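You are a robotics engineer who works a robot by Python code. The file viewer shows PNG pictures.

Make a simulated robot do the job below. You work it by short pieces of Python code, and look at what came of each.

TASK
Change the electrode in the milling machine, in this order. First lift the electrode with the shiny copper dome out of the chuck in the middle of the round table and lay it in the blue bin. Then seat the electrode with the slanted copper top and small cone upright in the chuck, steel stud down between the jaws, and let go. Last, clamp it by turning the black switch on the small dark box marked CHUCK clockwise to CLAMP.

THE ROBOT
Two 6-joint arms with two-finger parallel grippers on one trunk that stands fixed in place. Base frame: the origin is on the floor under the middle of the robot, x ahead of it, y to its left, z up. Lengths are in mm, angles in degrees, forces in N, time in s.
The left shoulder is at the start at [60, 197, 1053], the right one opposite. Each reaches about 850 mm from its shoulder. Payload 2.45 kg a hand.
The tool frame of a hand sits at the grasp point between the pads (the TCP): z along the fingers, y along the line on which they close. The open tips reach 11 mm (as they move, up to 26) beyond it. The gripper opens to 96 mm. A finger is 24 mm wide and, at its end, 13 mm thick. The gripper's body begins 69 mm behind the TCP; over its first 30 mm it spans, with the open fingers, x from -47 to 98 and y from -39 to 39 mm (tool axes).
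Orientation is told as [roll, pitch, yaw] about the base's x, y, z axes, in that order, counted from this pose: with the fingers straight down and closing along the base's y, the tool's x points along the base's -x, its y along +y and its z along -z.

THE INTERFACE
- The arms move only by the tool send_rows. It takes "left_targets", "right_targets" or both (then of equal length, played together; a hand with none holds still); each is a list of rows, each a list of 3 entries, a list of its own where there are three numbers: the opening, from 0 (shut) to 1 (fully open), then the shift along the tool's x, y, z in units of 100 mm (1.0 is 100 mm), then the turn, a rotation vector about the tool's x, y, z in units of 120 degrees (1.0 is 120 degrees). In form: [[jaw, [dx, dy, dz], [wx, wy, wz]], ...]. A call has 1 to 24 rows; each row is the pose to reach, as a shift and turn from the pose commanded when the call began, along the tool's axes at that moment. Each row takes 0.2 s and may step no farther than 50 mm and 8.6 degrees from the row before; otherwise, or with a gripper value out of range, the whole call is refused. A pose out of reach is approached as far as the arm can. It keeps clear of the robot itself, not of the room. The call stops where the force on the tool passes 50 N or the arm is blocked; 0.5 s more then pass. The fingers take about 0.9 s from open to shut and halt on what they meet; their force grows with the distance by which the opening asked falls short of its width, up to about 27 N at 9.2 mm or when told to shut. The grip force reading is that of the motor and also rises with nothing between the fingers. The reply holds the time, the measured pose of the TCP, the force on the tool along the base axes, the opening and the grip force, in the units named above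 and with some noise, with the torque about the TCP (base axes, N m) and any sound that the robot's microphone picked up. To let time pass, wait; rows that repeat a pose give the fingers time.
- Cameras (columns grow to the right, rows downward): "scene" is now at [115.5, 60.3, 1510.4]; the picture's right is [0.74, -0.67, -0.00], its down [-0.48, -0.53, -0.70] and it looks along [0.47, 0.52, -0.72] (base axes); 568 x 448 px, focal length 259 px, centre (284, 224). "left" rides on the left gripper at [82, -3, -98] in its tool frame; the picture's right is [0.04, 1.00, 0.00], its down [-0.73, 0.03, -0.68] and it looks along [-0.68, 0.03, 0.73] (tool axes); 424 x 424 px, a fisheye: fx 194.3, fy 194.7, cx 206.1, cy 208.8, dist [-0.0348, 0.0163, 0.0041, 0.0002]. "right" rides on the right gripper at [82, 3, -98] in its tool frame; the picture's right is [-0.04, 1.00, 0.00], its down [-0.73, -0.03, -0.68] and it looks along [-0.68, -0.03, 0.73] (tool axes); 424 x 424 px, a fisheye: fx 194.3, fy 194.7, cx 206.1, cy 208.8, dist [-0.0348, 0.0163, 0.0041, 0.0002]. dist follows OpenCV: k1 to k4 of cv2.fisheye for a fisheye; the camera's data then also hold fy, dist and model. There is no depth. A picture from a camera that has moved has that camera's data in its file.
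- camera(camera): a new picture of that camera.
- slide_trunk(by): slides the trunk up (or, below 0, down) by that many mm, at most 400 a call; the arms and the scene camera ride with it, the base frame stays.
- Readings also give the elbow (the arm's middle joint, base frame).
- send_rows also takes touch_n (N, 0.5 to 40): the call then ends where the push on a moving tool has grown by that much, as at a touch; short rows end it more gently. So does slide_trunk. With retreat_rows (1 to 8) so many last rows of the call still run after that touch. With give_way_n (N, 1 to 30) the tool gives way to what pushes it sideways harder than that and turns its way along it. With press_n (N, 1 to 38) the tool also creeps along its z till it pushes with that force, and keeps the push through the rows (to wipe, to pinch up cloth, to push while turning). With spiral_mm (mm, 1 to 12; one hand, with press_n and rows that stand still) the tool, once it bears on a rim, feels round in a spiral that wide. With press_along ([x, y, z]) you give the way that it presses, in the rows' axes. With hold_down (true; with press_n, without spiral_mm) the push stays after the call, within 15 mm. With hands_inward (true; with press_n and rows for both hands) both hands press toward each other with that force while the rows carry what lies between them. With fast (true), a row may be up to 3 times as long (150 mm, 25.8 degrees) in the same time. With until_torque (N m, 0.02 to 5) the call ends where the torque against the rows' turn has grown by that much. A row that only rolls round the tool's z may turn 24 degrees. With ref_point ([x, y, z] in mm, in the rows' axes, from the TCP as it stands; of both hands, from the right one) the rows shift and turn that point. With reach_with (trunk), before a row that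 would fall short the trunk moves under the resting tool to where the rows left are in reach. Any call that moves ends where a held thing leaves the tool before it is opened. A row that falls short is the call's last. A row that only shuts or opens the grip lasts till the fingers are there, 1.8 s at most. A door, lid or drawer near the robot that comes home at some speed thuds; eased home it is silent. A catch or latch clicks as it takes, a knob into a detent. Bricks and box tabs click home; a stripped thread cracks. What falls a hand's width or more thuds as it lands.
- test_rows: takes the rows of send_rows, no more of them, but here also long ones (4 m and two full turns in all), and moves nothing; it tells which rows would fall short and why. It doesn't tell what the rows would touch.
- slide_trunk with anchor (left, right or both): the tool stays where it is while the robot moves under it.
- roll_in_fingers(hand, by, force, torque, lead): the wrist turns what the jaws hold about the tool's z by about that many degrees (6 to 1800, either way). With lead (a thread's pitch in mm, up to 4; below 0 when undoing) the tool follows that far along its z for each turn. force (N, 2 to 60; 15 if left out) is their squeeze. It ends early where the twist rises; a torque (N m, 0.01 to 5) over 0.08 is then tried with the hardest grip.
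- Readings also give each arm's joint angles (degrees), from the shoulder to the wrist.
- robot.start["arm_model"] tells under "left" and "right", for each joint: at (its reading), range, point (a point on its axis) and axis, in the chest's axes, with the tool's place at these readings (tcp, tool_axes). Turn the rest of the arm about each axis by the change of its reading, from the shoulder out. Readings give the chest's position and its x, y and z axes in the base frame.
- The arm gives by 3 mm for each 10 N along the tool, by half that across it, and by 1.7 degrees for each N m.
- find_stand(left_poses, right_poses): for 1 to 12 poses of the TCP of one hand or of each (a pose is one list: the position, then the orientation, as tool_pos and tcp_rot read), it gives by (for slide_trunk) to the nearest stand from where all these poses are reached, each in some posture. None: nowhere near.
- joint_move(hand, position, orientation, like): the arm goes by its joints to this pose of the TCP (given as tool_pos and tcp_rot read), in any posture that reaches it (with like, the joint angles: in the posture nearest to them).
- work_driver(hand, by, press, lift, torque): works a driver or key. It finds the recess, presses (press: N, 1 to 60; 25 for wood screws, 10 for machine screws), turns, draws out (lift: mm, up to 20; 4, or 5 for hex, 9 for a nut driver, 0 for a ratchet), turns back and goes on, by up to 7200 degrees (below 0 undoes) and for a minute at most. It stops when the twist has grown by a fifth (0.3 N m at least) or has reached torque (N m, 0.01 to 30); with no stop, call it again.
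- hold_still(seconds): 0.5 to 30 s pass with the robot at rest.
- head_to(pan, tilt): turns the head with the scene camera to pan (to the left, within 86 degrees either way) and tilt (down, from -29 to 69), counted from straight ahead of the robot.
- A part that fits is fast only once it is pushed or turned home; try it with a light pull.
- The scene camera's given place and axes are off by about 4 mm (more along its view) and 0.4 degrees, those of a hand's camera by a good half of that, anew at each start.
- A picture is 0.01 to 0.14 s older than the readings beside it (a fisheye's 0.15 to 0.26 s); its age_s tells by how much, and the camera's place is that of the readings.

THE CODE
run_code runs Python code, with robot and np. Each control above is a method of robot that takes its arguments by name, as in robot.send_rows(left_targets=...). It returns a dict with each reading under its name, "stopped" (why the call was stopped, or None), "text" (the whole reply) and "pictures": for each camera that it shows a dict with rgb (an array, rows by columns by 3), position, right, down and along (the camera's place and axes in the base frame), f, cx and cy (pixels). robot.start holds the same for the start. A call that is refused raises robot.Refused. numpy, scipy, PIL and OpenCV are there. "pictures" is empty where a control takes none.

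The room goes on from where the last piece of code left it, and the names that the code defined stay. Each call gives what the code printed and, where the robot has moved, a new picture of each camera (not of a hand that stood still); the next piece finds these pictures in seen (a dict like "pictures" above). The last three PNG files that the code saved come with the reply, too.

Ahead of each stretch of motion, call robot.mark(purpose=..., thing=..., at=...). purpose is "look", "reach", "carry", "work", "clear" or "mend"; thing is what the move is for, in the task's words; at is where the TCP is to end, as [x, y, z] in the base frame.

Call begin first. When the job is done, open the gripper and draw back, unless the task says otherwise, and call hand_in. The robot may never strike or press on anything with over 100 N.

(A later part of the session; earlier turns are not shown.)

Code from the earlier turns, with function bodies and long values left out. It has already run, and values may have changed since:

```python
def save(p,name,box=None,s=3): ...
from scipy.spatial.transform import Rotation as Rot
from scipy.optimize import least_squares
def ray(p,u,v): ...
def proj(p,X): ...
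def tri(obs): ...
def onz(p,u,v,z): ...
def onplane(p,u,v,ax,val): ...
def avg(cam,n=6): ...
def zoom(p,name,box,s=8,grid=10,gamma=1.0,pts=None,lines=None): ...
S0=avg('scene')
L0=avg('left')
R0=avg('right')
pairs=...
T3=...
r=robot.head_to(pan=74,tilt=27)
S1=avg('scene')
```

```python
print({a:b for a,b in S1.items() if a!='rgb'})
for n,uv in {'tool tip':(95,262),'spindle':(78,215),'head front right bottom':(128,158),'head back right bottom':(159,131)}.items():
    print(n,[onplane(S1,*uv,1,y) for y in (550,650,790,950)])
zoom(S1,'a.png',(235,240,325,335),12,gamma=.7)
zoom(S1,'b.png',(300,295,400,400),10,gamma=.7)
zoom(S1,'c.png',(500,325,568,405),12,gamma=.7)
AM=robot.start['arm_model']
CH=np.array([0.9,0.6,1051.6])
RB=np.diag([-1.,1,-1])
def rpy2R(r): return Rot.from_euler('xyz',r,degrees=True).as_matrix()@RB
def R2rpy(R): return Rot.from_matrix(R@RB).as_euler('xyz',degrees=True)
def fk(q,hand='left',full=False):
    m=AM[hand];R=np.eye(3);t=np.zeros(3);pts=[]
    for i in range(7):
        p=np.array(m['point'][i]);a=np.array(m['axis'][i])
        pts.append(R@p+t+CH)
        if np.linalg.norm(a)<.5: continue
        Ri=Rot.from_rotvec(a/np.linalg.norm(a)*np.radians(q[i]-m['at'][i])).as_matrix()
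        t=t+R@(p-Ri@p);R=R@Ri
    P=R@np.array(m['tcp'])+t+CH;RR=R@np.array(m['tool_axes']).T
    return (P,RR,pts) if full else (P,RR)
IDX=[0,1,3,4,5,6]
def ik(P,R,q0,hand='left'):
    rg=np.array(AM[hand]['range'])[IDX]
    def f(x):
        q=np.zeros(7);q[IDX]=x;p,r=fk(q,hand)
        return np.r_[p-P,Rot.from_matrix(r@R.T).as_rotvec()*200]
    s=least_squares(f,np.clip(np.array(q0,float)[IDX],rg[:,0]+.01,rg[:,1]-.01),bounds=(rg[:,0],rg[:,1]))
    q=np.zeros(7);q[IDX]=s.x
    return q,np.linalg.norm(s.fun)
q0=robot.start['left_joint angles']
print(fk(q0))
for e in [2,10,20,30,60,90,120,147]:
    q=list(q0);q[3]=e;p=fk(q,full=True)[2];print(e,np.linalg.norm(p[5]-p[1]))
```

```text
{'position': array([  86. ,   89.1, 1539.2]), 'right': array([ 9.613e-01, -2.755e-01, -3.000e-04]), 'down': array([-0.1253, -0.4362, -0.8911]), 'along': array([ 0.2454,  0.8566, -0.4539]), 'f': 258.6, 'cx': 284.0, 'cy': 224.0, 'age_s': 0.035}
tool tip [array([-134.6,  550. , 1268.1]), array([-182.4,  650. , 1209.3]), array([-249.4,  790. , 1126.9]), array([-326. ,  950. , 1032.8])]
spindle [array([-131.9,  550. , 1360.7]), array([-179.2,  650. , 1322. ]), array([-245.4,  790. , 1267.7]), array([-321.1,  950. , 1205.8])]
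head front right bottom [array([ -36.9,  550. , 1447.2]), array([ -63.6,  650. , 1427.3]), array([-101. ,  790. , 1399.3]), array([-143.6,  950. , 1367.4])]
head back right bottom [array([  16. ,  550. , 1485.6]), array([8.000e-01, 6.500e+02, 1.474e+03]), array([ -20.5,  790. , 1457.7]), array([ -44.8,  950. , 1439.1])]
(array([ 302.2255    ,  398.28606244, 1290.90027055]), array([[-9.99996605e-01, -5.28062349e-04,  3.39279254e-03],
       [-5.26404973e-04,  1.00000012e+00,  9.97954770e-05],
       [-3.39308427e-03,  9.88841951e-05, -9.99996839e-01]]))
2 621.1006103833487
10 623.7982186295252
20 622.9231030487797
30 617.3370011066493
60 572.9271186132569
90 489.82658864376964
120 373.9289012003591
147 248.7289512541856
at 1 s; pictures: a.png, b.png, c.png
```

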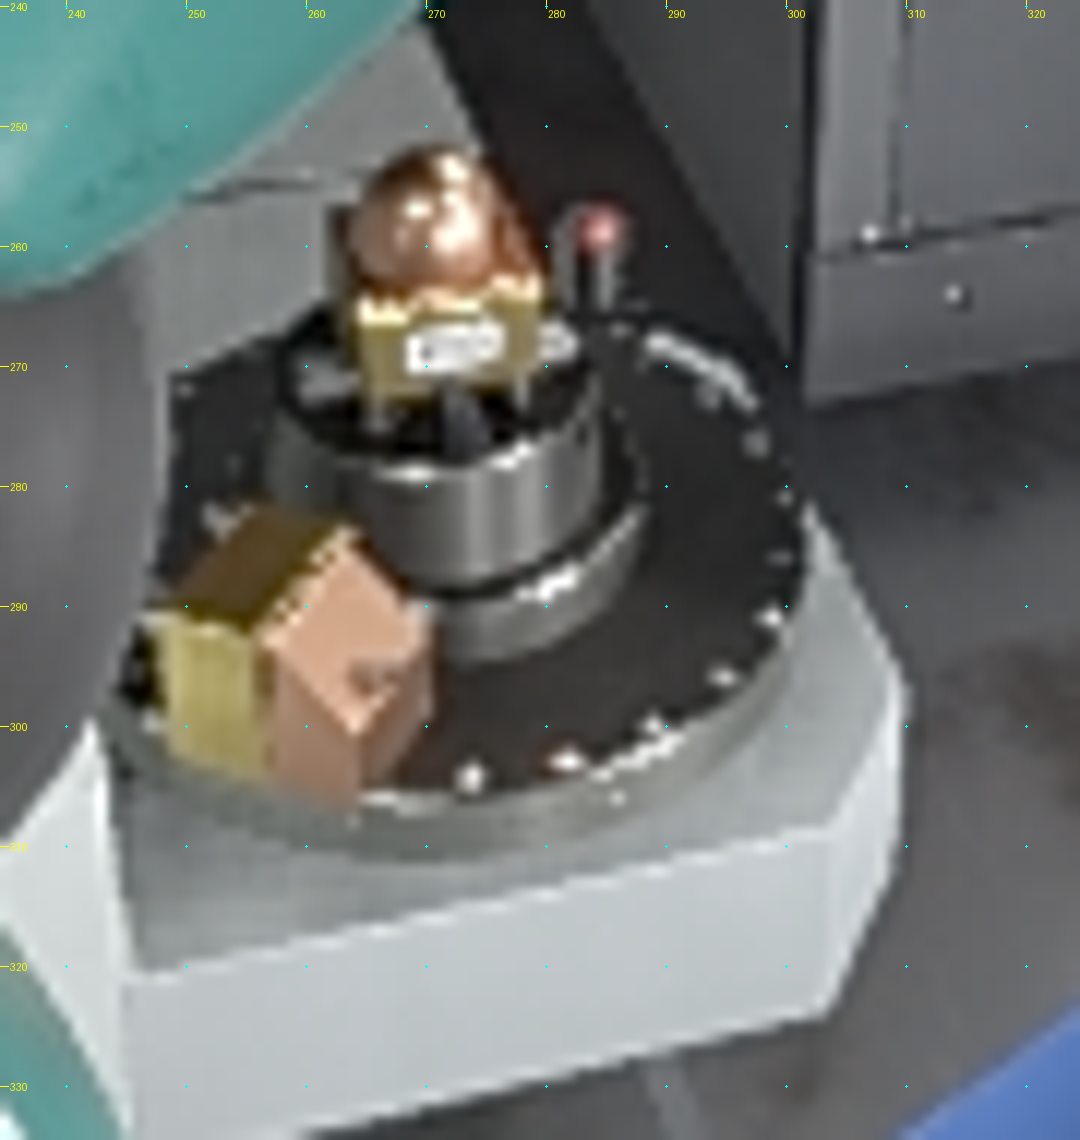

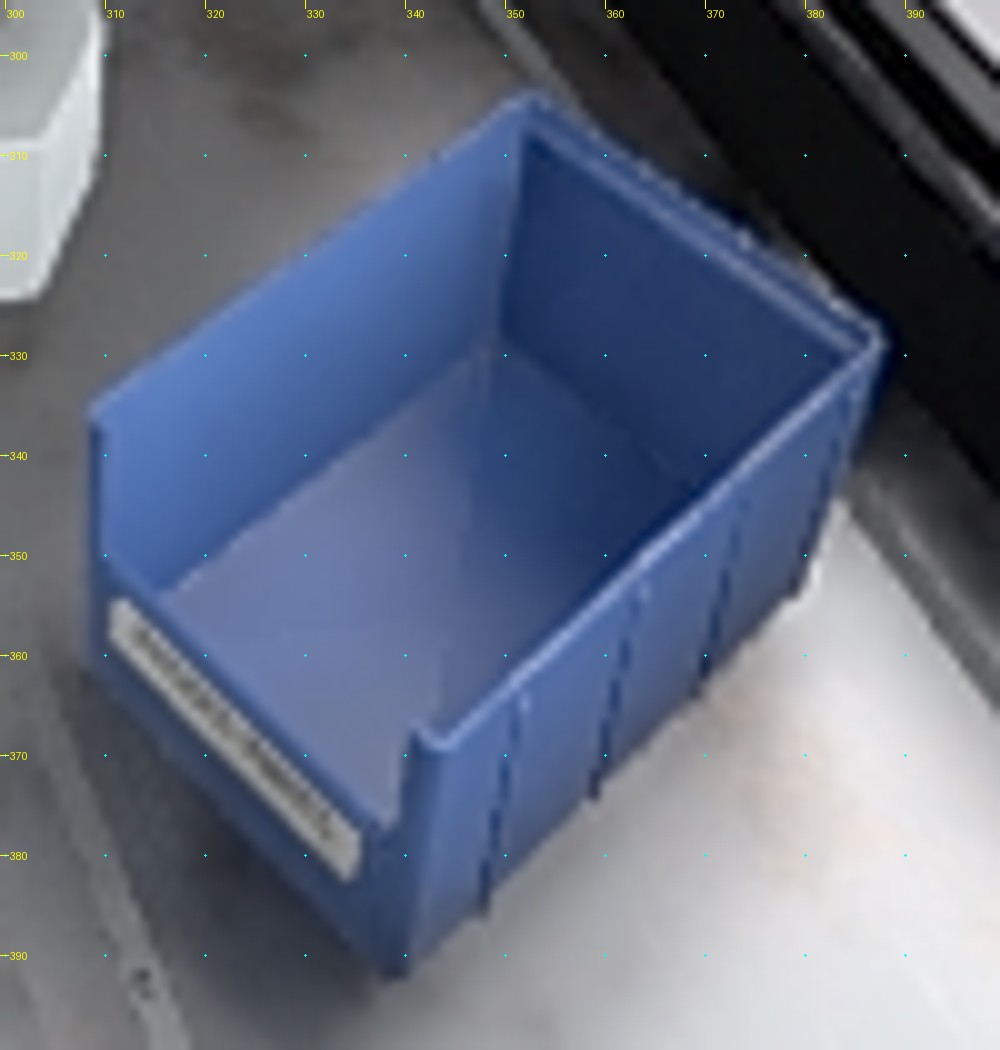

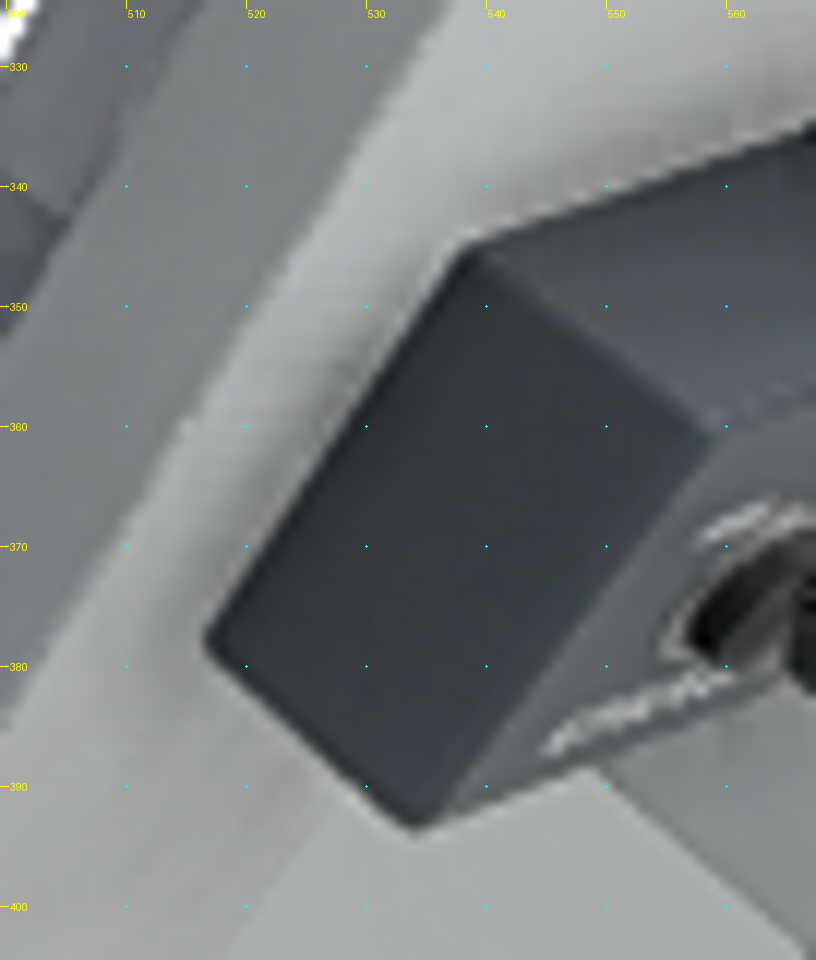

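```python
V={'S0':S0,'S1':S1,'L0':L0,'R0':R0}
OB={}
def add(n,**kw): OB.setdefault(n,{}).update(kw)
for k,(a,b) in pairs.items(): add(k,S0=a,L0=b)
for k,o in T3.items():
    if k in('sill inner corner','screw floor'): continue
    add(k,**{n:uv for n,uv in zip(('S0','L0','R0'),o) if uv is not None})
del OB['cradle chamfer']
add('dome center',S1=(270.3,258));add('label',S1=(272.3,268.4));add('red',S1=(284.5,258.7))
add('old brass bot front-left',S1=(264.7,273));add('old brass bot front-right',S1=(279.6,270.5))
add('copper slant corner near',S1=(264.3,300.6));add('new brass top copper side far',S1=(262.7,283))
add('cradle chamfer top',S1=(303.7,308.3));add('cradle chamfer bottom',S1=(303.5,324.2))
add('bin rim far-left(+y)',S1=(353,303.3));add('bin rim far-right(-y)',S1=(388.5,328.5));add('bin rim near-left',S1=(308.3,335.5));add('bin rim near-right',S1=(343.7,369.7));add('bin bottom near-right',S1=(339.3,392.8));add('bin label',S1=(323,368.3));add('bin inner floor far-left',S1=(349,328))
add('box bottom near front',S1=(534.2,394.2));add('box top near front',S1=(559,361));add('box top near back',S1=(538.2,344.8));add('box bottom near back',S1=(516,378.2))
def corr(p,e):
    q=dict(p);M=np.array([p['right'],p['down'],p['along']]).T
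    q['position']=np.array(p['position'])+M@e[:3]
    M2=M@Rot.from_rotvec(np.radians(e[3:6])).as_matrix()
    q['right'],q['down'],q['along']=M2.T
    if p.get('model')!='fisheye': q['cx']=p['cx']-.5;q['cy']=p['cy']-.5
    return q
def BA(verbose=True):
    names=[k for k in OB if len(OB[k])>1]
    X0=np.array([tri([(V[v],*uv) for v,uv in OB[k].items()])[0] for k in names])
    sig={'S':np.array([2.3,2.3,4,.3,.3,.3]),'L':np.array([1.4,1.4,2.3,.2,.2,.2]),'R':np.array([1.4,1.4,2.3,.2,.2,.2])}
    def f(x):
        E={c:x[6*i:6*i+6] for i,c in enumerate('SLR')};X=x[18:].reshape(-1,3)
        C={v:corr(V[v],E[v[0]]) for v in V}
        res=[E[c]/sig[c] for c in 'SLR']
        for k,Xk in zip(names,X):
            for v,uv in OB[k].items(): res.append((proj(C[v],Xk)-uv)/.5)
        return np.concatenate(res)
    s=least_squares(f,np.r_[np.zeros(18),X0.ravel()],loss='soft_l1',f_scale=2)
    E={c:s.x[6*i:6*i+6] for i,c in enumerate('SLR')};X=dict(zip(names,s.x[18:].reshape(-1,3)))
    if verbose:
        for c in E: print(c,E[c].round(2))
        for k in names: print(k,X[k].round(1),'err',max(np.abs(proj(corr(V[v],E[v[0]]),X[k])-uv).max() for v,uv in OB[k].items()).round(1))
    return E,X
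E,X=BA()
```

```text
S [ 0.02  4.41  2.08 -0.02  0.31 -0.08]
L [ 0.13  0.25  0.91  0.1  -0.01  0.06]
R [ 0.09  0.77 -1.45 -0.09  0.13 -0.04]
dome center [ 247.7  799.2 1033.4] err 0.2
old brass top front-left [ 222.3  756.8 1040.5] err 0.2
old brass top front-right [ 270.   757.9 1036.3] err 0.3
old brass bot front-left [223.6 775.3 992.7] err 0.5
old brass bot front-right [273.2 777.8 989.6] err 0.4
label [ 248.   775.7 1006.4] err 0.2
red [325.5 888.7 955.2] err 0.2
new brass top stud-side near [157.4 717.5 983.7] err 0.1
new brass top copper side near [178.1 701.3 982.7] err 0.0
new brass top copper side far [210.6 746.9 974.9] err 0.9
new brass top stud side far [188.9 761.7 977.1] err 0.1
new brass bottom stud-side near [155.4 725.3 926.1] err 0.4
new brass bottom copper-side near [178.6 710.3 921.8] err 0.3
copper slant corner near [200.2 689.2 954.2] err 0.3
copper slant corner far [227.1 715.3 962.5] err 0.0
copper bottom near [199.9 691.2 928.3] err 0.4
stud end [144.5 769.9 947.5] err 0.4
cradle inner corner [136.4 676.  900.3] err 0.3
cradle chamfer2 [368.1 723.5 898.6] err 0.0
bin rim far-left(+y) [534.1 707.2 835.7] err 0.6
bin rim far-right(-y) [597.1 576.2 830.6] err 0.8
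bin rim near-left [330.5 628.6 825.9] err 0.5
bin rim near-right [384.7 490.9 824.9] err 1.4
bin bottom near-right [384.5 493.2 711.8] err 0.5
bin inner floor far-left [531.3 696.5 720.6] err 0.7
bin label [355.3 557.2 750.3] err 0.3
box bottom near front [716.5 258.9 938.4] err 0.3
box top near front [ 720.4  260.1 1048.9] err 0.5
box top far front [ 811.9  261.5 1052.8] err 0.7
knob tip [763.6 232.  995. ] err 1.0
screw window [793.4 689.  845.6] err 0.2
box top near back [ 702.6  291.6 1062.7] err 0.6
box bottom near back [700.3 290.8 952.7] err 0.5
cradle chamfer bottom [329.4 672.8 830.7] err 0.4
cradle chamfer top [326.2 673.4 902.1] err 0.5
at 1 s; pictures: none, as the robot has not moved
```

```python
def hand(az,pitch,up=True):
    a=np.radians(az);p=np.radians(pitch);h=np.array([np.cos(a),np.sin(a),0]);ez=np.array([0,0,1.])
    z=np.cos(p)*h-np.sin(p)*ez;x=np.sin(p)*h+np.cos(p)*ez
    if not up:x=-x
    return np.array([x,np.cross(z,x),z]).T
def allik(P,R,h='left'):
    out=[]
    for q5 in(-120,-40,40,120):
      for q6 in (-60,60):
        for q7 in(-110,0,110):
            q,e=ik(np.array(P,float),R,[50 if h=='left' else -20,30,0,80,q5,q6,q7],h)
            if e<1 and not any(np.abs(q-o).max()<3 for o in out): out.append(q)
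    return [o.round(0).tolist() for o in out]
for up in (True,False):
    print('cam up',up)
    for p in (25,45,60,90): print(' chuck',p,allik([248,800,1010],hand(90,p,up)))
    for p in (45,60,90): print(' new',p,allik([185,732,952],hand(143,p,up)))
    for p in (60,90,110,125): print(' bin',p,allik([460,600,750],hand(22,p,up)))
    for p in (110,125,135): print(' bin rev',p,allik([460,600,750],hand(202,p,up)))
```

```text
cam up True
 chuck 25 [[62.0, 19.0, 0.0, 102.0, -130.0, 37.0, -41.0], [62.0, 19.0, 0.0, 102.0, 50.0, -37.0, 139.0]]
 chuck 45 [[64.0, 18.0, 0.0, 88.0, -67.0, 26.0, -104.0], [64.0, 19.0, 0.0, 88.0, 113.0, -26.0, 76.0]]
 chuck 60 [[65.0, 23.0, 0.0, 71.0, -28.0, 42.0, -142.0], [65.0, 23.0, 0.0, 71.0, 152.0, -42.0, 38.0]]
 chuck 90 []
 new 45 [[58.0, 28.0, 0.0, 84.0, -65.0, 65.0, -59.0], [58.0, 28.0, 0.0, 84.0, 115.0, -65.0, 121.0]]
 new 60 [[62.0, 25.0, 0.0, 80.0, -46.0, 60.0, -76.0], [62.0, 25.0, 0.0, 80.0, 134.0, -60.0, 104.0]]
 new 90 [[75.0, 28.0, 0.0, 65.0, -6.0, 67.0, -111.0]]
 bin 60 [[52.0, 46.0, 0.0, 93.0, -94.0, -4.0, -120.0], [52.0, 46.0, 0.0, 93.0, 87.0, 4.0, 60.0]]
 bin 90 [[45.0, 56.0, 0.0, 60.0, -18.0, 50.0, 167.0], [45.0, 56.0, 0.0, 60.0, 162.0, -50.0, -13.0]]
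 bin 110 []
 bin 125 []
 bin rev 110 [[49.0, 47.0, 0.0, 85.0, -10.0, 16.0, -22.0]]
 bin rev 125 [[53.0, 46.0, 0.0, 96.0, -48.0, -10.0, 14.0], [53.0, 46.0, 0.0, 96.0, 132.0, 10.0, -166.0]]
 bin rev 135 [[56.0, 47.0, 0.0, 101.0, -37.0, -26.0, 0.0]]
cam up False
 chuck 25 [[62.0, 19.0, 0.0, 102.0, 50.0, -37.0, -41.0], [62.0, 19.0, 0.0, 102.0, -130.0, 37.0, 139.0]]
 chuck 45 [[64.0, 18.0, 0.0, 88.0, -67.0, 26.0, 76.0], [64.0, 19.0, 0.0, 88.0, 113.0, -26.0, -104.0]]
 chuck 60 [[65.0, 23.0, 0.0, 71.0, -28.0, 42.0, 38.0], [65.0, 23.0, 0.0, 71.0, 152.0, -42.0, -142.0]]
 chuck 90 []
 new 45 [[58.0, 28.0, 0.0, 84.0, -65.0, 65.0, 121.0], [58.0, 28.0, 0.0, 84.0, 115.0, -65.0, -59.0]]
 new 60 [[62.0, 25.0, 0.0, 80.0, -46.0, 60.0, 104.0], [62.0, 25.0, 0.0, 80.0, 134.0, -60.0, -76.0]]
 new 90 [[75.0, 28.0, 0.0, 65.0, -6.0, 67.0, 69.0]]
 bin 60 [[52.0, 46.0, 0.0, 93.0, -94.0, -4.0, 61.0], [52.0, 46.0, 0.0, 93.0, 86.0, 4.0, -120.0]]
 bin 90 [[45.0, 56.0, 0.0, 60.0, -18.0, 50.0, -13.0], [45.0, 56.0, 0.0, 60.0, 162.0, -50.0, 167.0]]
 bin 110 []
 bin 125 []
 bin rev 110 [[49.0, 47.0, 0.0, 85.0, -10.0, 16.0, 158.0]]
 bin rev 125 [[53.0, 46.0, 0.0, 96.0, -48.0, -10.0, -166.0], [53.0, 46.0, 0.0, 96.0, 132.0, 10.0, 14.0]]
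 bin rev 135 [[56.0, 47.0, 0.0, 101.0, 143.0, 26.0, 0.0]]
at 1 s; pictures: none, as the robot has not moved
```

```python
from scipy.spatial.transform import Slerp
from scipy.interpolate import CubicSpline, PchipInterpolator
last=r
CMD={'P':np.array(r['left_tool_pos'],float),'R':rpy2R(r['left_tcp_rot']),'j':1.0}
def rows_of(poses):
    out=[]
    for P,R,j in poses:
        d=CMD['R'].T@(np.array(P)-CMD['P'])/100
        w=np.degrees(Rot.from_matrix(CMD['R'].T@R).as_rotvec())/120
        out.append([float(j),d.tolist(),w.tolist()])
    return out
def steps(poses):
    ps=[(CMD['P'],CMD['R'],0)]+list(poses)
    return max(np.linalg.norm(np.array(a[0])-b[0]) for a,b in zip(ps,ps[1:])),max(np.degrees(Rot.from_matrix(a[1].T@b[1]).magnitude()) for a,b in zip(ps,ps[1:]))
def brief(r):
    print('\n'.join(l for l in r['text'].split('\n') if not l.startswith(('right_','chest axes','trunk travel','head pan'))))
def send(poses,**kw):
    global last,CH
    r=robot.send_rows(left_targets=rows_of(poses),**kw);last=r;CH=np.array(r['chest position'],float)
    if r['stopped'] is None and not any(k in kw for k in('press_n','give_way_n')):
        CMD.update(P=np.array(poses[-1][0],float),R=poses[-1][1],j=poses[-1][2])
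    else:
        CMD.update(P=np.array(r['left_tool_pos'],float),R=rpy2R(r['left_tcp_rot']),j=poses[-1][2])
    brief(r);print('stopped:',r['stopped'],'| cmd',CMD['P'].round(1),R2rpy(CMD['R']).round(1))
    return r
def ease(n,a=.25):
    t=np.linspace(0,1,401);v=np.minimum(1,np.minimum(t,1-t)/a);v=v*v*(3-2*v)+.08
    s=np.r_[0,np.cumsum((v[1:]+v[:-1])/2)];s/=s[-1]
    return np.interp(np.arange(1,n+1)/n,t,s)
def orth(R): return Rot.from_matrix(R).as_matrix()
def line(P,R,j,n,j0=None):
    sl=Slerp([0,1],Rot.from_matrix([CMD['R'],R]));j0=CMD['j'] if j0 is None else j0
    return [(CMD['P']+(np.array(P)-CMD['P'])*s,sl(min(s,1)).as_matrix(),j0+(j-j0)*s) for s in ease(n)]
def trace(poses,q=None,every=1):
    q=np.array(last['left_joint angles'] if q is None else q,float)
    for i,(P,R,j) in enumerate(poses):
        q,e=ik(np.array(P),R,q);pts=fk(q,full=True)[2]
        if i%every==0 or i==len(poses)-1: print(i,np.round(P),q[IDX].round(),'e%.1f'%e,'elb',pts[3].round(),'wr',pts[5].round())
    return q
poses=line([248,715,1095],hand(90,36),1.0,19)
print(steps(poses));trace(poses)
print(robot.test_rows(left_targets=rows_of(poses))['text'])
```

```text
(np.float64(25.68688383428888), np.float64(6.986564690028333))
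0 [ 302.  401. 1287.] [  8.  -5.  68. -22. 113. -18.] e0.0 elb [  66.  314. 1369.] wr [ 303.  400. 1509.]
1 [ 301.  407. 1283.] [  9.  -5.  69. -23. 112. -20.] e0.0 elb [  67.  314. 1369.] wr [ 305.  403. 1505.]
2 [ 298.  420. 1276.] [ 10.  -5.  70. -25. 111. -25.] e0.0 elb [  69.  315. 1369.] wr [ 308.  408. 1497.]
3 [ 295.  438. 1265.] [ 13.  -4.  72. -28. 109. -32.] e0.0 elb [  70.  315. 1368.] wr [ 313.  416. 1484.]
4 [ 292.  459. 1252.] [ 15.  -4.  74. -31. 107. -40.] e0.0 elb [  71.  316. 1368.] wr [ 318.  424. 1469.]
5 [ 288.  481. 1238.] [ 18.  -4.  77. -35. 103. -47.] e0.0 elb [  72.  316. 1368.] wr [ 321.  432. 1452.]
6 [ 284.  502. 1225.] [ 20.  -4.  80. -38.  99. -54.] e0.0 elb [  71.  317. 1368.] wr [ 322.  440. 1434.]
7 [ 281.  524. 1212.] [ 23.  -4.  83. -42.  94. -60.] e0.0 elb [  70.  317. 1368.] wr [ 322.  447. 1415.]
8 [ 277.  546. 1198.] [ 25.  -4.  87. -45.  88. -65.] e0.0 elb [  69.  317. 1368.] wr [ 320.  454. 1396.]
9 [ 273.  568. 1185.] [ 28.  -5.  90. -49.  82. -70.] e0.0 elb [  68.  317. 1368.] wr [ 316.  462. 1375.]
10 [ 269.  589. 1172.] [ 31.  -5.  94. -52.  76. -74.] e0.0 elb [  68.  317. 1368.] wr [ 311.  470. 1354.]
11 [ 266.  611. 1159.] [ 35.  -4.  97. -56.  69. -78.] e0.0 elb [  68.  318. 1367.] wr [ 304.  479. 1332.]
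12 [ 262.  633. 1145.] [ 38.  -4. 100. -61.  62. -81.] e0.0 elb [  69.  320. 1367.] wr [ 295.  488. 1310.]
13 [ 258.  654. 1132.] [ 42.  -3. 103. -66.  55. -83.] e0.0 elb [  72.  323. 1366.] wr [ 285.  499. 1288.]
14 [ 255.  676. 1119.] [ 46.  -3. 105. -72.  47. -84.] e0.0 elb [  75.  327. 1364.] wr [ 273.  511. 1266.]
15 [ 252.  694. 1108.] [ 50.  -1. 107. -79.  41. -83.] e0.0 elb [  78.  332. 1361.] wr [ 262.  522. 1247.]
16 [ 250.  706. 1100.] [ 52.  -0. 108. -84.  37. -82.] e0.0 elb [  81.  337. 1359.] wr [ 254.  530. 1234.]
17 [ 248.  713. 1096.] [ 54.   0. 108. -87.  35. -81.] e0.0 elb [  82.  340. 1357.] wr [ 250.  534. 1228.]
18 [ 248.  715. 1095.] [ 54.   0. 108. -89.  34. -80.] e0.0 elb [  83.  341. 1357.] wr [ 248.  536. 1225.]
every row is in reach
at 1 s; pictures: scene
```

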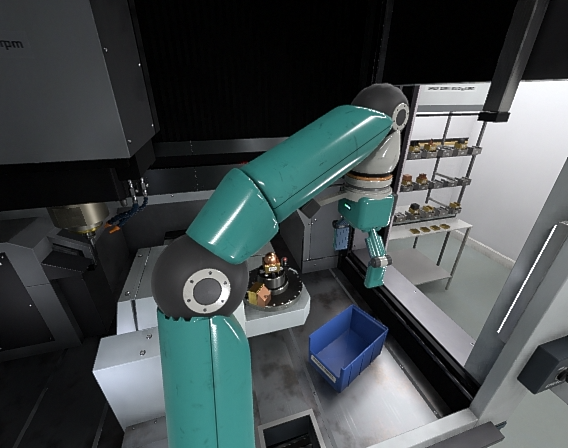

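```python
robot.mark(purpose="reach",thing="electrode with the shiny copper dome",at=[248,715,1095])
r=send(poses)
L1=avg('left');V['L1']=L1
print({a:b for a,b in L1.items() if a!='rgb'})
zoom(L1,'a.png',(90,100,290,300),6,gamma=.7)
```

```text
t: 6.0
left_tool_pos: [247.9, 714.6, 1095.8]
left_tcp_rot: [0.0, 53.9, -89.8]
left_wrist_force: [-0.7, -0.2, 0.6]
left_wrist_torque: [0.02, -0.01, -0.01]
left_gripper_width: 96.2
left_finger_force: 0.1
left_joint angles: [53.9, 0.2, 0.0, 107.9, -87.9, 34.7, -81.1]
left_elbow: [84.7, 343.8, 1356.2]
left joints allow a turn about the tool's z of: [90.0, -250.0]
chest position: [0.8, 0.6, 1051.6]
stopped: None | cmd [ 248.  715. 1095.] [  0.  54. -90.]
{'position': array([ 245.5,  684.8, 1220.8]), 'right': array([0.9991, 0.0274, 0.0321]), 'down': array([ 0.0332, -0.9804, -0.1938]), 'along': array([ 0.0261,  0.1947, -0.9806]), 'f': 194.3, 'cx': 206.1, 'cy': 208.8, 'fy': 194.7, 'dist': array([-0.0348,  0.0163,  0.0041,  0.0002]), 'model': 'fisheye', 'age_s': 0.196}
at 6 s; pictures: scene, left, a.png
```

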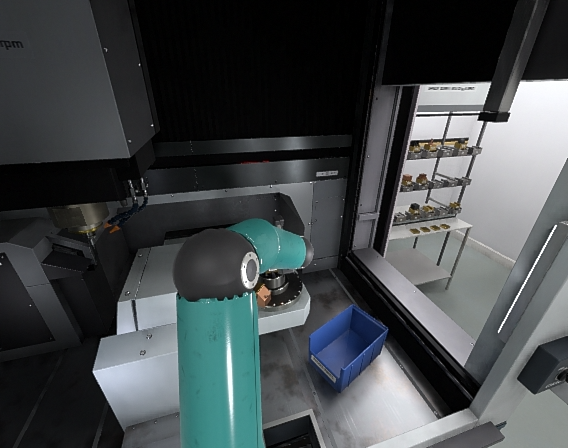

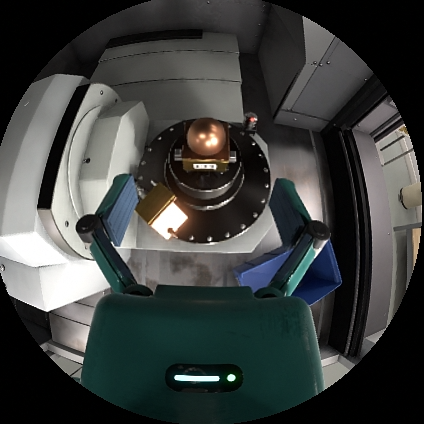

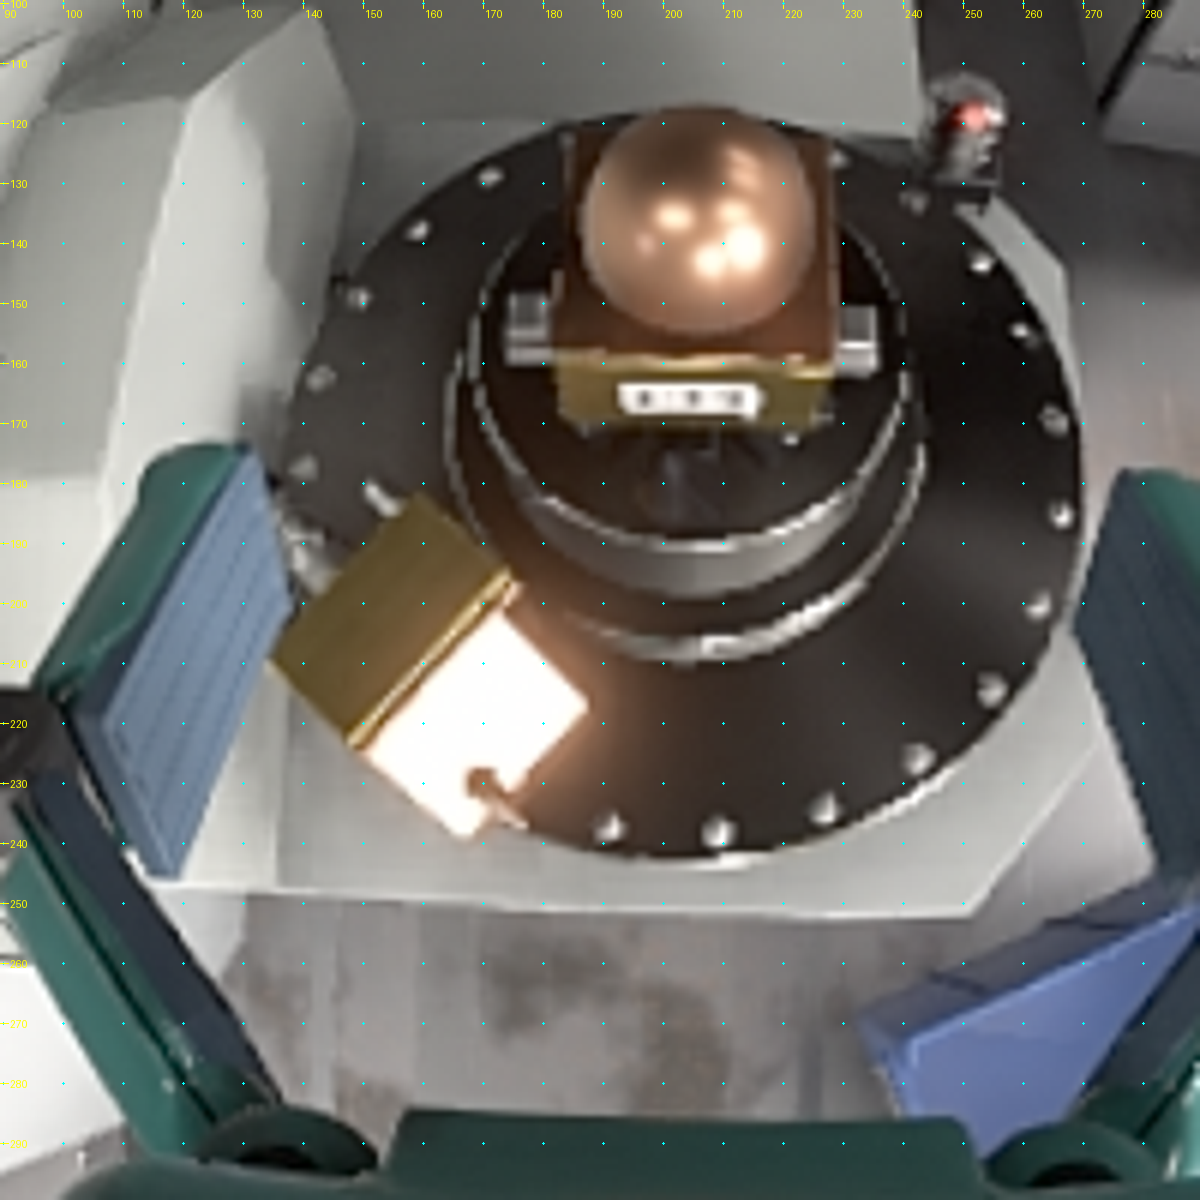

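```python
add('dome center',L1=(205.8,135.8));add('label',L1=(204.4,165.8));add('red',L1=(251.6,119))
add('old brass top front-left',L1=(181.2,160.3));add('old brass top front-right',L1=(228.5,161.8))
add('old brass bot front-left',L1=(183.2,169.6));add('old brass bot front-right',L1=(225,171))
add('new brass top stud-side near',L1=(134.2,208.7));add('new brass top copper side near',L1=(148,224));add('new brass top copper side far',L1=(175,195.3));add('new brass top stud side far',L1=(159.5,181.3))
add('copper slant corner near',L1=(166.7,239.3));add('copper slant corner far',L1=(187.5,217))
add('cradle chamfer top',L1=(251,252.3));add('cradle inner corner',L1=(135.3,248))
add('old copper top back-left',L1=(183.5,121.5),L0=(384.7,112.7),S0=(139.5,183),S1=(261.5,256.7))
add('old copper top back-right',L1=(228,122.5),L0=(378.3,130.7))
E,X=BA()
zoom(L1,'a.png',(160,105,250,205),12,gamma=.6)
zoom(L1,'b.png',(120,165,200,250),13,gamma=.8)
zoom(L1,'c.png',(225,220,355,320),9,gamma=.6)
```

```text
S [ 1.3   3.28  0.58  0.15  0.31 -0.14]
L [0.71 2.95 1.64 0.   0.18 0.09]
R [ 0.17  1.76 -1.63 -0.23  0.16  0.1 ]
dome center [ 249.4  799.4 1037. ] err 0.2
old brass top front-left [ 224.6  769.5 1034.1] err 0.5
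old brass top front-right [ 274.8  772.5 1028.4] err 0.6
old brass bot front-left [224.2 774.  998. ] err 0.9
old brass bot front-right [275.1 775.2 995.8] err 0.6
label [ 249.4  774.  1011.7] err 0.3
red [328.9 895.2 954.7] err 0.2
new brass top stud-side near [159.  727.1 977.8] err 0.5
new brass top copper side near [180.3 707.8 979.6] err 0.2
new brass top copper side far [213.  746.4 978.9] err 0.9
new brass top stud side far [190.8 765.3 977.7] err 0.2
new brass bottom stud-side near [157.5 729.  926. ] err 0.3
new brass bottom copper-side near [180.9 714.  921.6] err 0.3
copper slant corner near [202.1 690.5 956.9] err 0.4
copper slant corner far [229.4 721.5 960. ] err 0.2
copper bottom near [202.3 694.7 928.3] err 0.4
stud end [146.4 773.8 947.4] err 0.4
cradle inner corner [139.3 674.7 905.5] err 0.5
cradle chamfer2 [371.4 727.3 898.9] err 0.0
bin rim far-left(+y) [538.8 711.9 835.4] err 0.6
bin rim far-right(-y) [602.4 580.2 830. ] err 0.8
bin rim near-left [333.8 632.2 825.6] err 0.5
bin rim near-right [388.5 493.9 824.2] err 1.4
bin bottom near-right [388.6 496.6 710.3] err 0.4
bin inner floor far-left [536.4 701.6 719.3] err 0.7
bin label [359.  560.8 749.3] err 0.3
box bottom near front [723.3 261.  937.2] err 0.3
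box top near front [ 726.9  261.9 1048.6] err 0.4
box top far front [ 819.4  263.3 1052.6] err 0.6
knob tip [770.9 233.7 994.2] err 1.0
screw window [800.9 694.7 844.6] err 0.2
box top near back [ 708.8  293.5 1062.8] err 0.7
box bottom near back [706.7 293.  951.9] err 0.6
cradle chamfer bottom [332.7 676.6 830.6] err 0.4
cradle chamfer top [329.7 674.2 905.5] err 1.0
old copper top back-left [ 223.2  823.1 1031.1] err 0.9
old copper top back-right [ 275.1  824.3 1031.2] err 0.3
at 6 s; pictures: a.png, b.png, c.png
```

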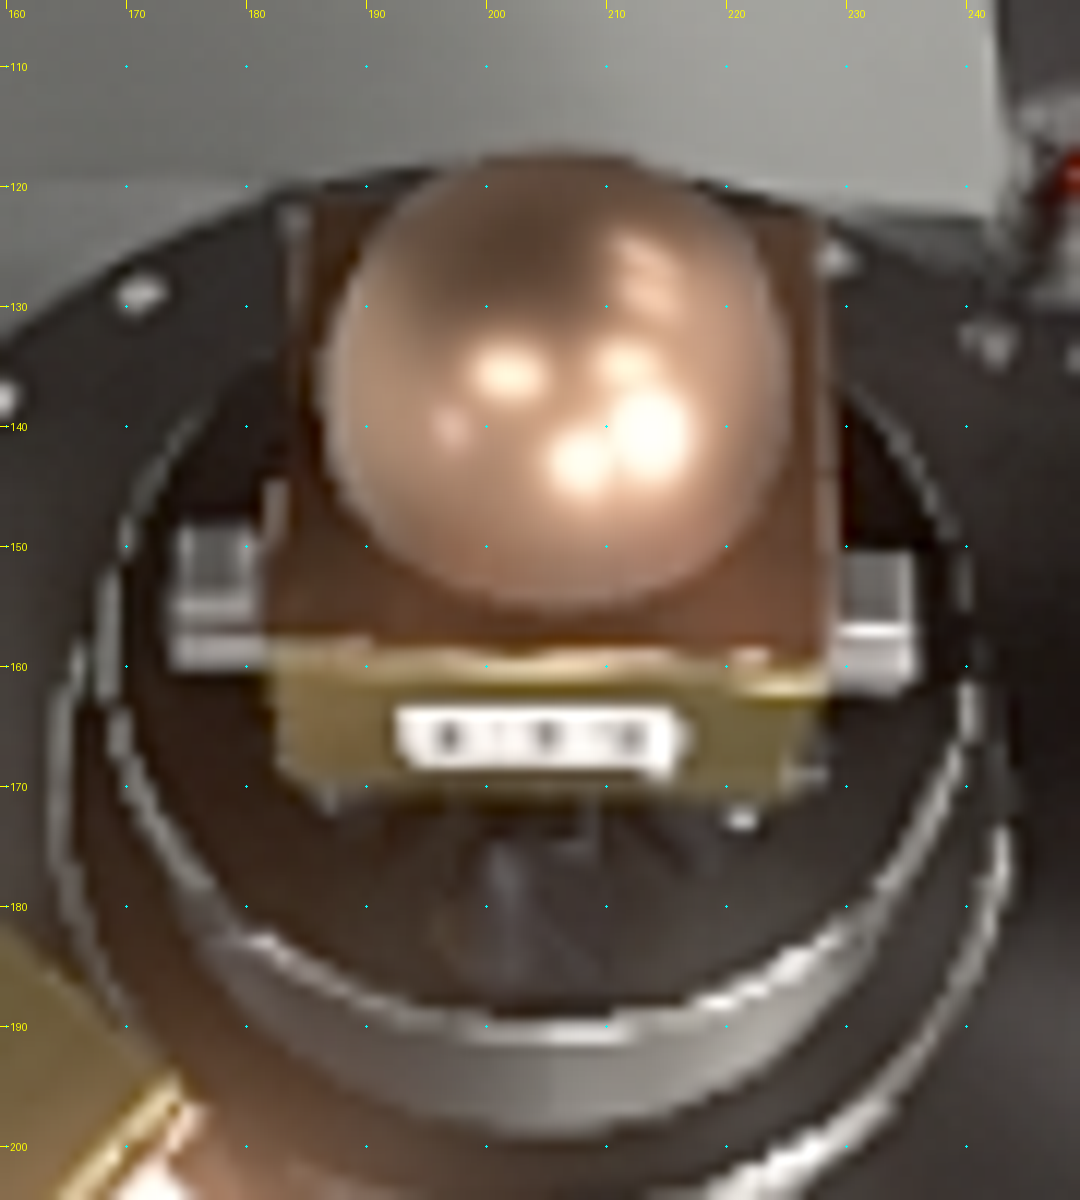

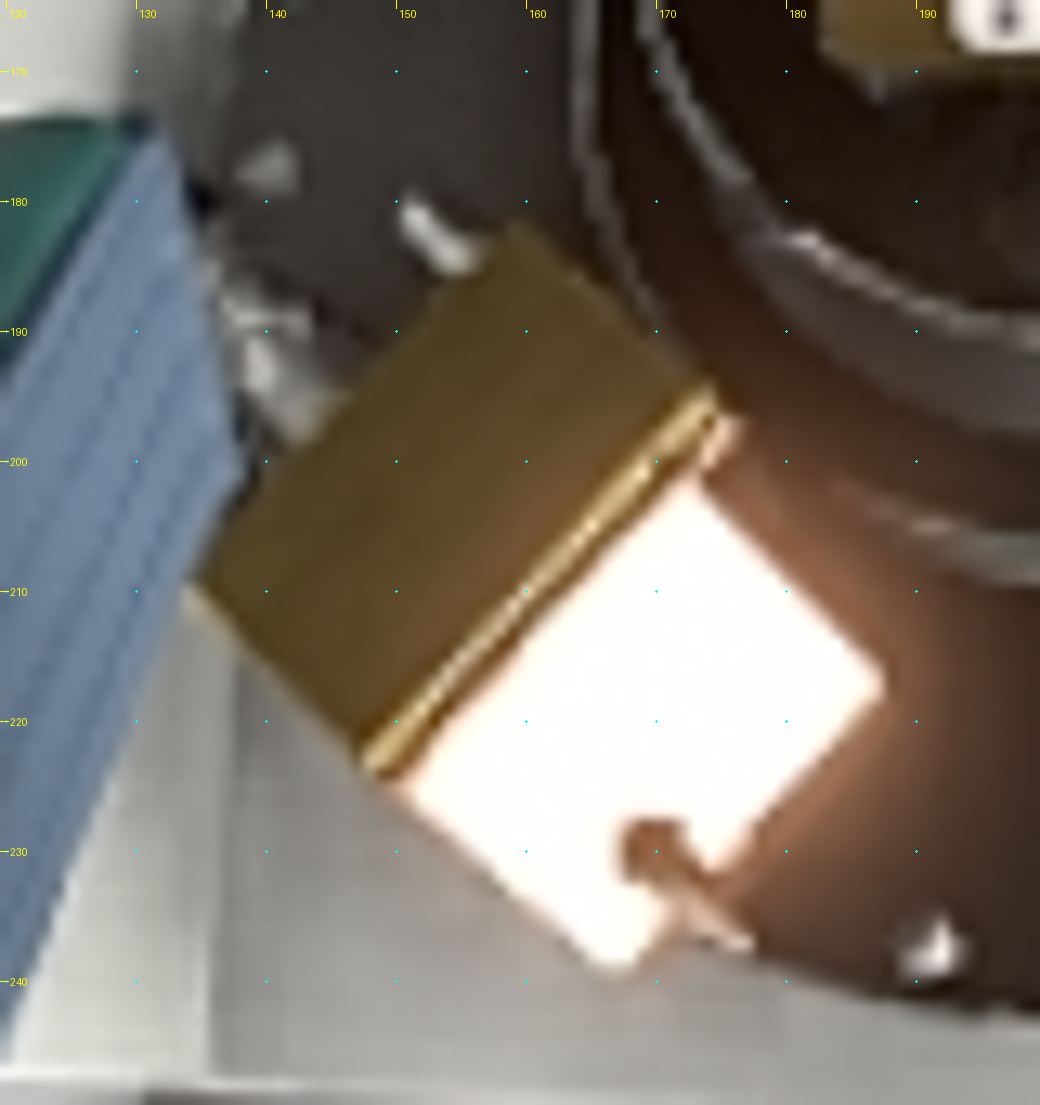

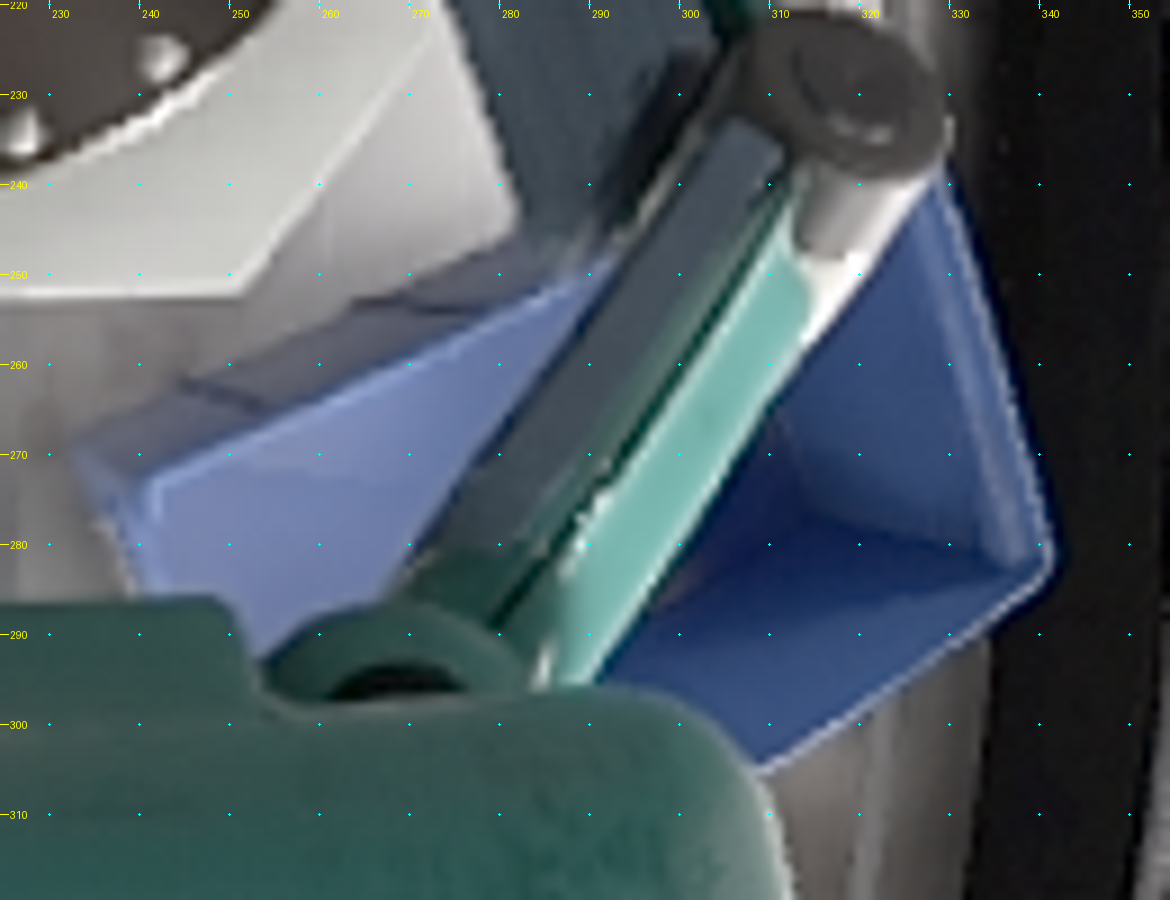

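```python
add('bin rim near-left',L1=(240.3,272.3));add('bin rim far-right(-y)',L1=(342,283))
G_OLD=np.array([249.2,798,1020.])
robot.mark(purpose="reach",thing="electrode with the shiny copper dome",at=G_OLD.tolist())
poses=line(G_OLD,hand(90,28),0.8,8)
print(steps(poses))
r=send(poses)
L2=avg('left');V['L2']=L2
zoom(L2,'a.png',(100,110,300,310),6,gamma=.7)
```

```text
(np.float64(18.196117700647626), np.float64(1.3012048192771304))
t: 8.0
left_tool_pos: [248.2, 797.7, 1021.0]
left_tcp_rot: [0.0, 61.8, -90.1]
left_wrist_force: [0.2, -0.5, 0.7]
left_wrist_torque: [0.03, -0.02, -0.01]
left_gripper_width: 77.9
left_finger_force: 0.0
left_joint angles: [62.0, 17.1, 0.0, 100.5, -120.9, 32.8, -50.2]
left_elbow: [119.3, 415.1, 1306.2]
left joints allow a turn about the tool's z of: [120.0, -220.0]
chest position: [0.8, 0.6, 1051.6]
stopped: None | cmd [ 249.2  798.  1020. ] [  0.  62. -90.]
at 8 s; pictures: scene, left, a.png
```

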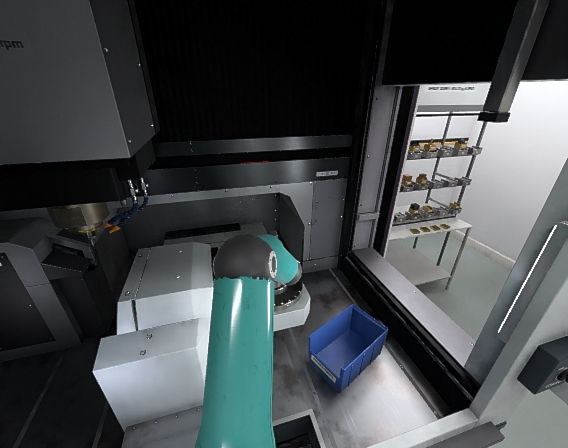

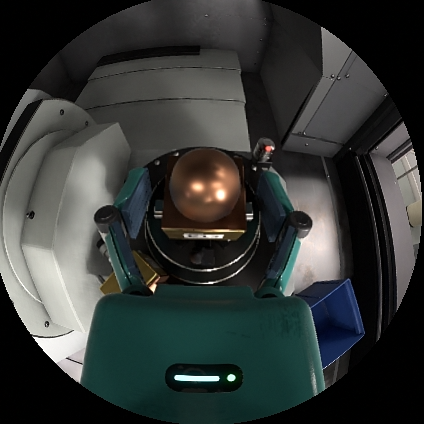

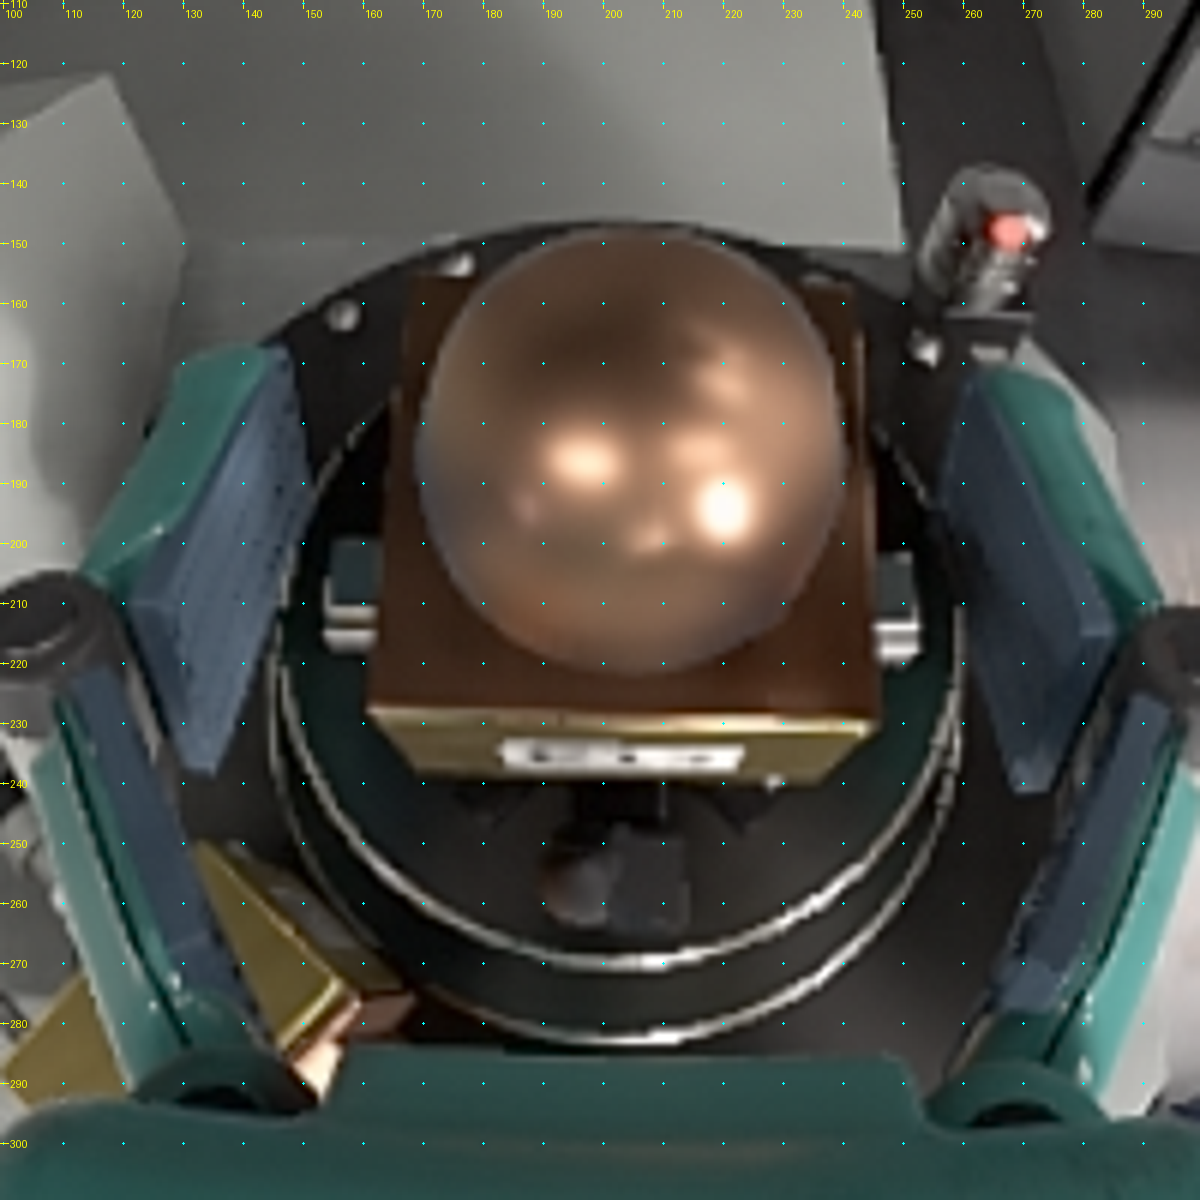

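```python
add('dome center',L2=(204.3,184.7));add('label',L2=(203.2,235.4));add('red',L2=(267.6,148.2))
add('old brass top front-left',L2=(160.8,228.8));add('old brass top front-right',L2=(245.7,231.7))
add('old brass bot front-left',L2=(169,238.6));add('old brass bot front-right',L2=(235.6,240.5))
add('old copper top back-left',L2=(167.6,155));add('old copper top back-right',L2=(241.7,156.6))
add('new brass top stud side far',L2=(133,249.5));add('new brass top copper side far',L2=(157.5,274))
E,X=BA()
print(proj(corr(L2,E['L']),last['left_tool_pos']),proj(L2,last['left_tool_pos']))
Rm=rpy2R(last['left_tcp_rot']);Pm=np.array(last['left_tool_pos'])
C=corr(L2,E['L'])
for n,uv,s in [('L tip top',(146.5,167.3),-1),('L tip bot',(151.5,193),-1),('L base top',(127,210),-1),('L base bot',(135,238.5),-1),('R tip top',(261,170.5),1),('R tip bot',(255.3,195),1),('R base top',(280,215.5),1),('R base bot',(268.7,241.7),1)]:
    o,d=ray(C,*uv);o=Rm.T@(o-Pm);d=Rm.T@d
    print(n,(o+d*(s*39-o[1])/d[1]).round(1))
```

```text
S [ 0.79  4.09  0.91  0.17  0.32 -0.15]
L [ 0.81  2.01  1.68 -0.02  0.16  0.13]
R [ 0.18  1.55 -1.49 -0.22  0.16  0.08]
dome center [ 249.4  800.7 1035.7] err 0.3
old brass top front-left [ 224.1  775.2 1027. ] err 1.3
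old brass top front-right [ 275.3  775.2 1025.1] err 0.7
old brass bot front-left [224.4 775.2 996.4] err 0.8
old brass bot front-right [274.6 775.1 995.9] err 0.8
label [ 249.7  775.7 1009.6] err 0.3
red [329.1 896.4 953.3] err 0.4
new brass top stud-side near [158.5 728.2 976.2] err 0.5
new brass top copper side near [179.8 708.8 978. ] err 0.3
new brass top copper side far [212.9 747.8 976.8] err 0.9
new brass top stud side far [189.9 767.1 975.8] err 0.4
new brass bottom stud-side near [157.2 729.9 924.4] err 0.3
new brass bottom copper-side near [180.5 714.8 920. ] err 0.3
copper slant corner near [201.8 691.4 955.4] err 0.4
copper slant corner far [229.3 722.6 958.2] err 0.2
copper bottom near [202.  695.4 926.8] err 0.4
stud end [146.  774.9 945.7] err 0.4
cradle inner corner [138.8 675.5 904.1] err 0.5
cradle chamfer2 [371.3 727.9 897.7] err 0.0
bin rim far-left(+y) [538.4 711.8 834.9] err 0.6
bin rim far-right(-y) [603.4 581.1 828.7] err 0.7
bin rim near-left [332.3 631.1 826.5] err 0.6
bin rim near-right [388.1 494.  823.6] err 1.4
bin bottom near-right [388.3 496.7 709.6] err 0.4
bin inner floor far-left [536.1 701.6 718.8] err 0.7
bin label [358.7 560.9 748.6] err 0.3
box bottom near front [722.5 260.9 937.1] err 0.3
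box top near front [ 725.9  261.8 1048.5] err 0.4
box top far front [ 818.3  263.2 1052.5] err 0.7
knob tip [769.9 233.6 994. ] err 1.0
screw window [800.1 694.2 844.6] err 0.2
box top near back [ 707.9  293.3 1062.6] err 0.8
box bottom near back [705.9 292.9 951.7] err 0.6
cradle chamfer bottom [332.4 676.8 829.8] err 0.4
cradle chamfer top [329.7 674.9 904.3] err 1.2
old copper top back-left [ 223.4  827.5 1026.9] err 1.0
old copper top back-right [ 275.5  828.2 1027. ] err 0.4
[201.79735038 198.59505528] [203.63137018 201.83638401]
L tip top [ 13.7 -39.   16.1]
L tip bot [-10.7 -39.   18.1]
L base top [ 14.6 -39.  -27.9]
L base bot [ -6.8 -39.  -29.7]
R tip top [16.7 39.  11.5]
R tip bot [-4.1 39.  11.1]
R base top [ 17.6  39.  -32.1]
R base bot [ -3.8  39.  -31.9]
at 8 s; pictures: none, as the robot has not moved
```

```python
r=send([(CMD['P']+[0.7,1,0],CMD['R'],0.0)])
L3=avg('left');V['L3']=L3;r3=r
zoom(L3,'a.png',(100,110,300,310),6,gamma=.7)
zoom(S0,'b.png',(490,0,568,70),10,gamma=.9)
```

```text
t: 9.1
left_tool_pos: [250.3, 799.0, 1020.7]
left_tcp_rot: [-0.1, 61.8, -90.2]
left_wrist_force: [-1.1, -0.1, -1.1]
left_wrist_torque: [0.15, -0.05, 0.0]
left_gripper_width: 51.2
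left_finger_force: 26.8
left_joint angles: [61.9, 17.3, 0.0, 100.1, -120.7, 32.7, -50.5]
left_elbow: [120.6, 415.8, 1300.9]
left joints allow a turn about the tool's z of: [120.0, -220.0]
chest position: [0.7, 0.6, 1051.6]
stopped: None | cmd [ 249.9  799.  1020. ] [  0.  62. -90.]
at 9 s; pictures: scene, left, a.png, b.png
```

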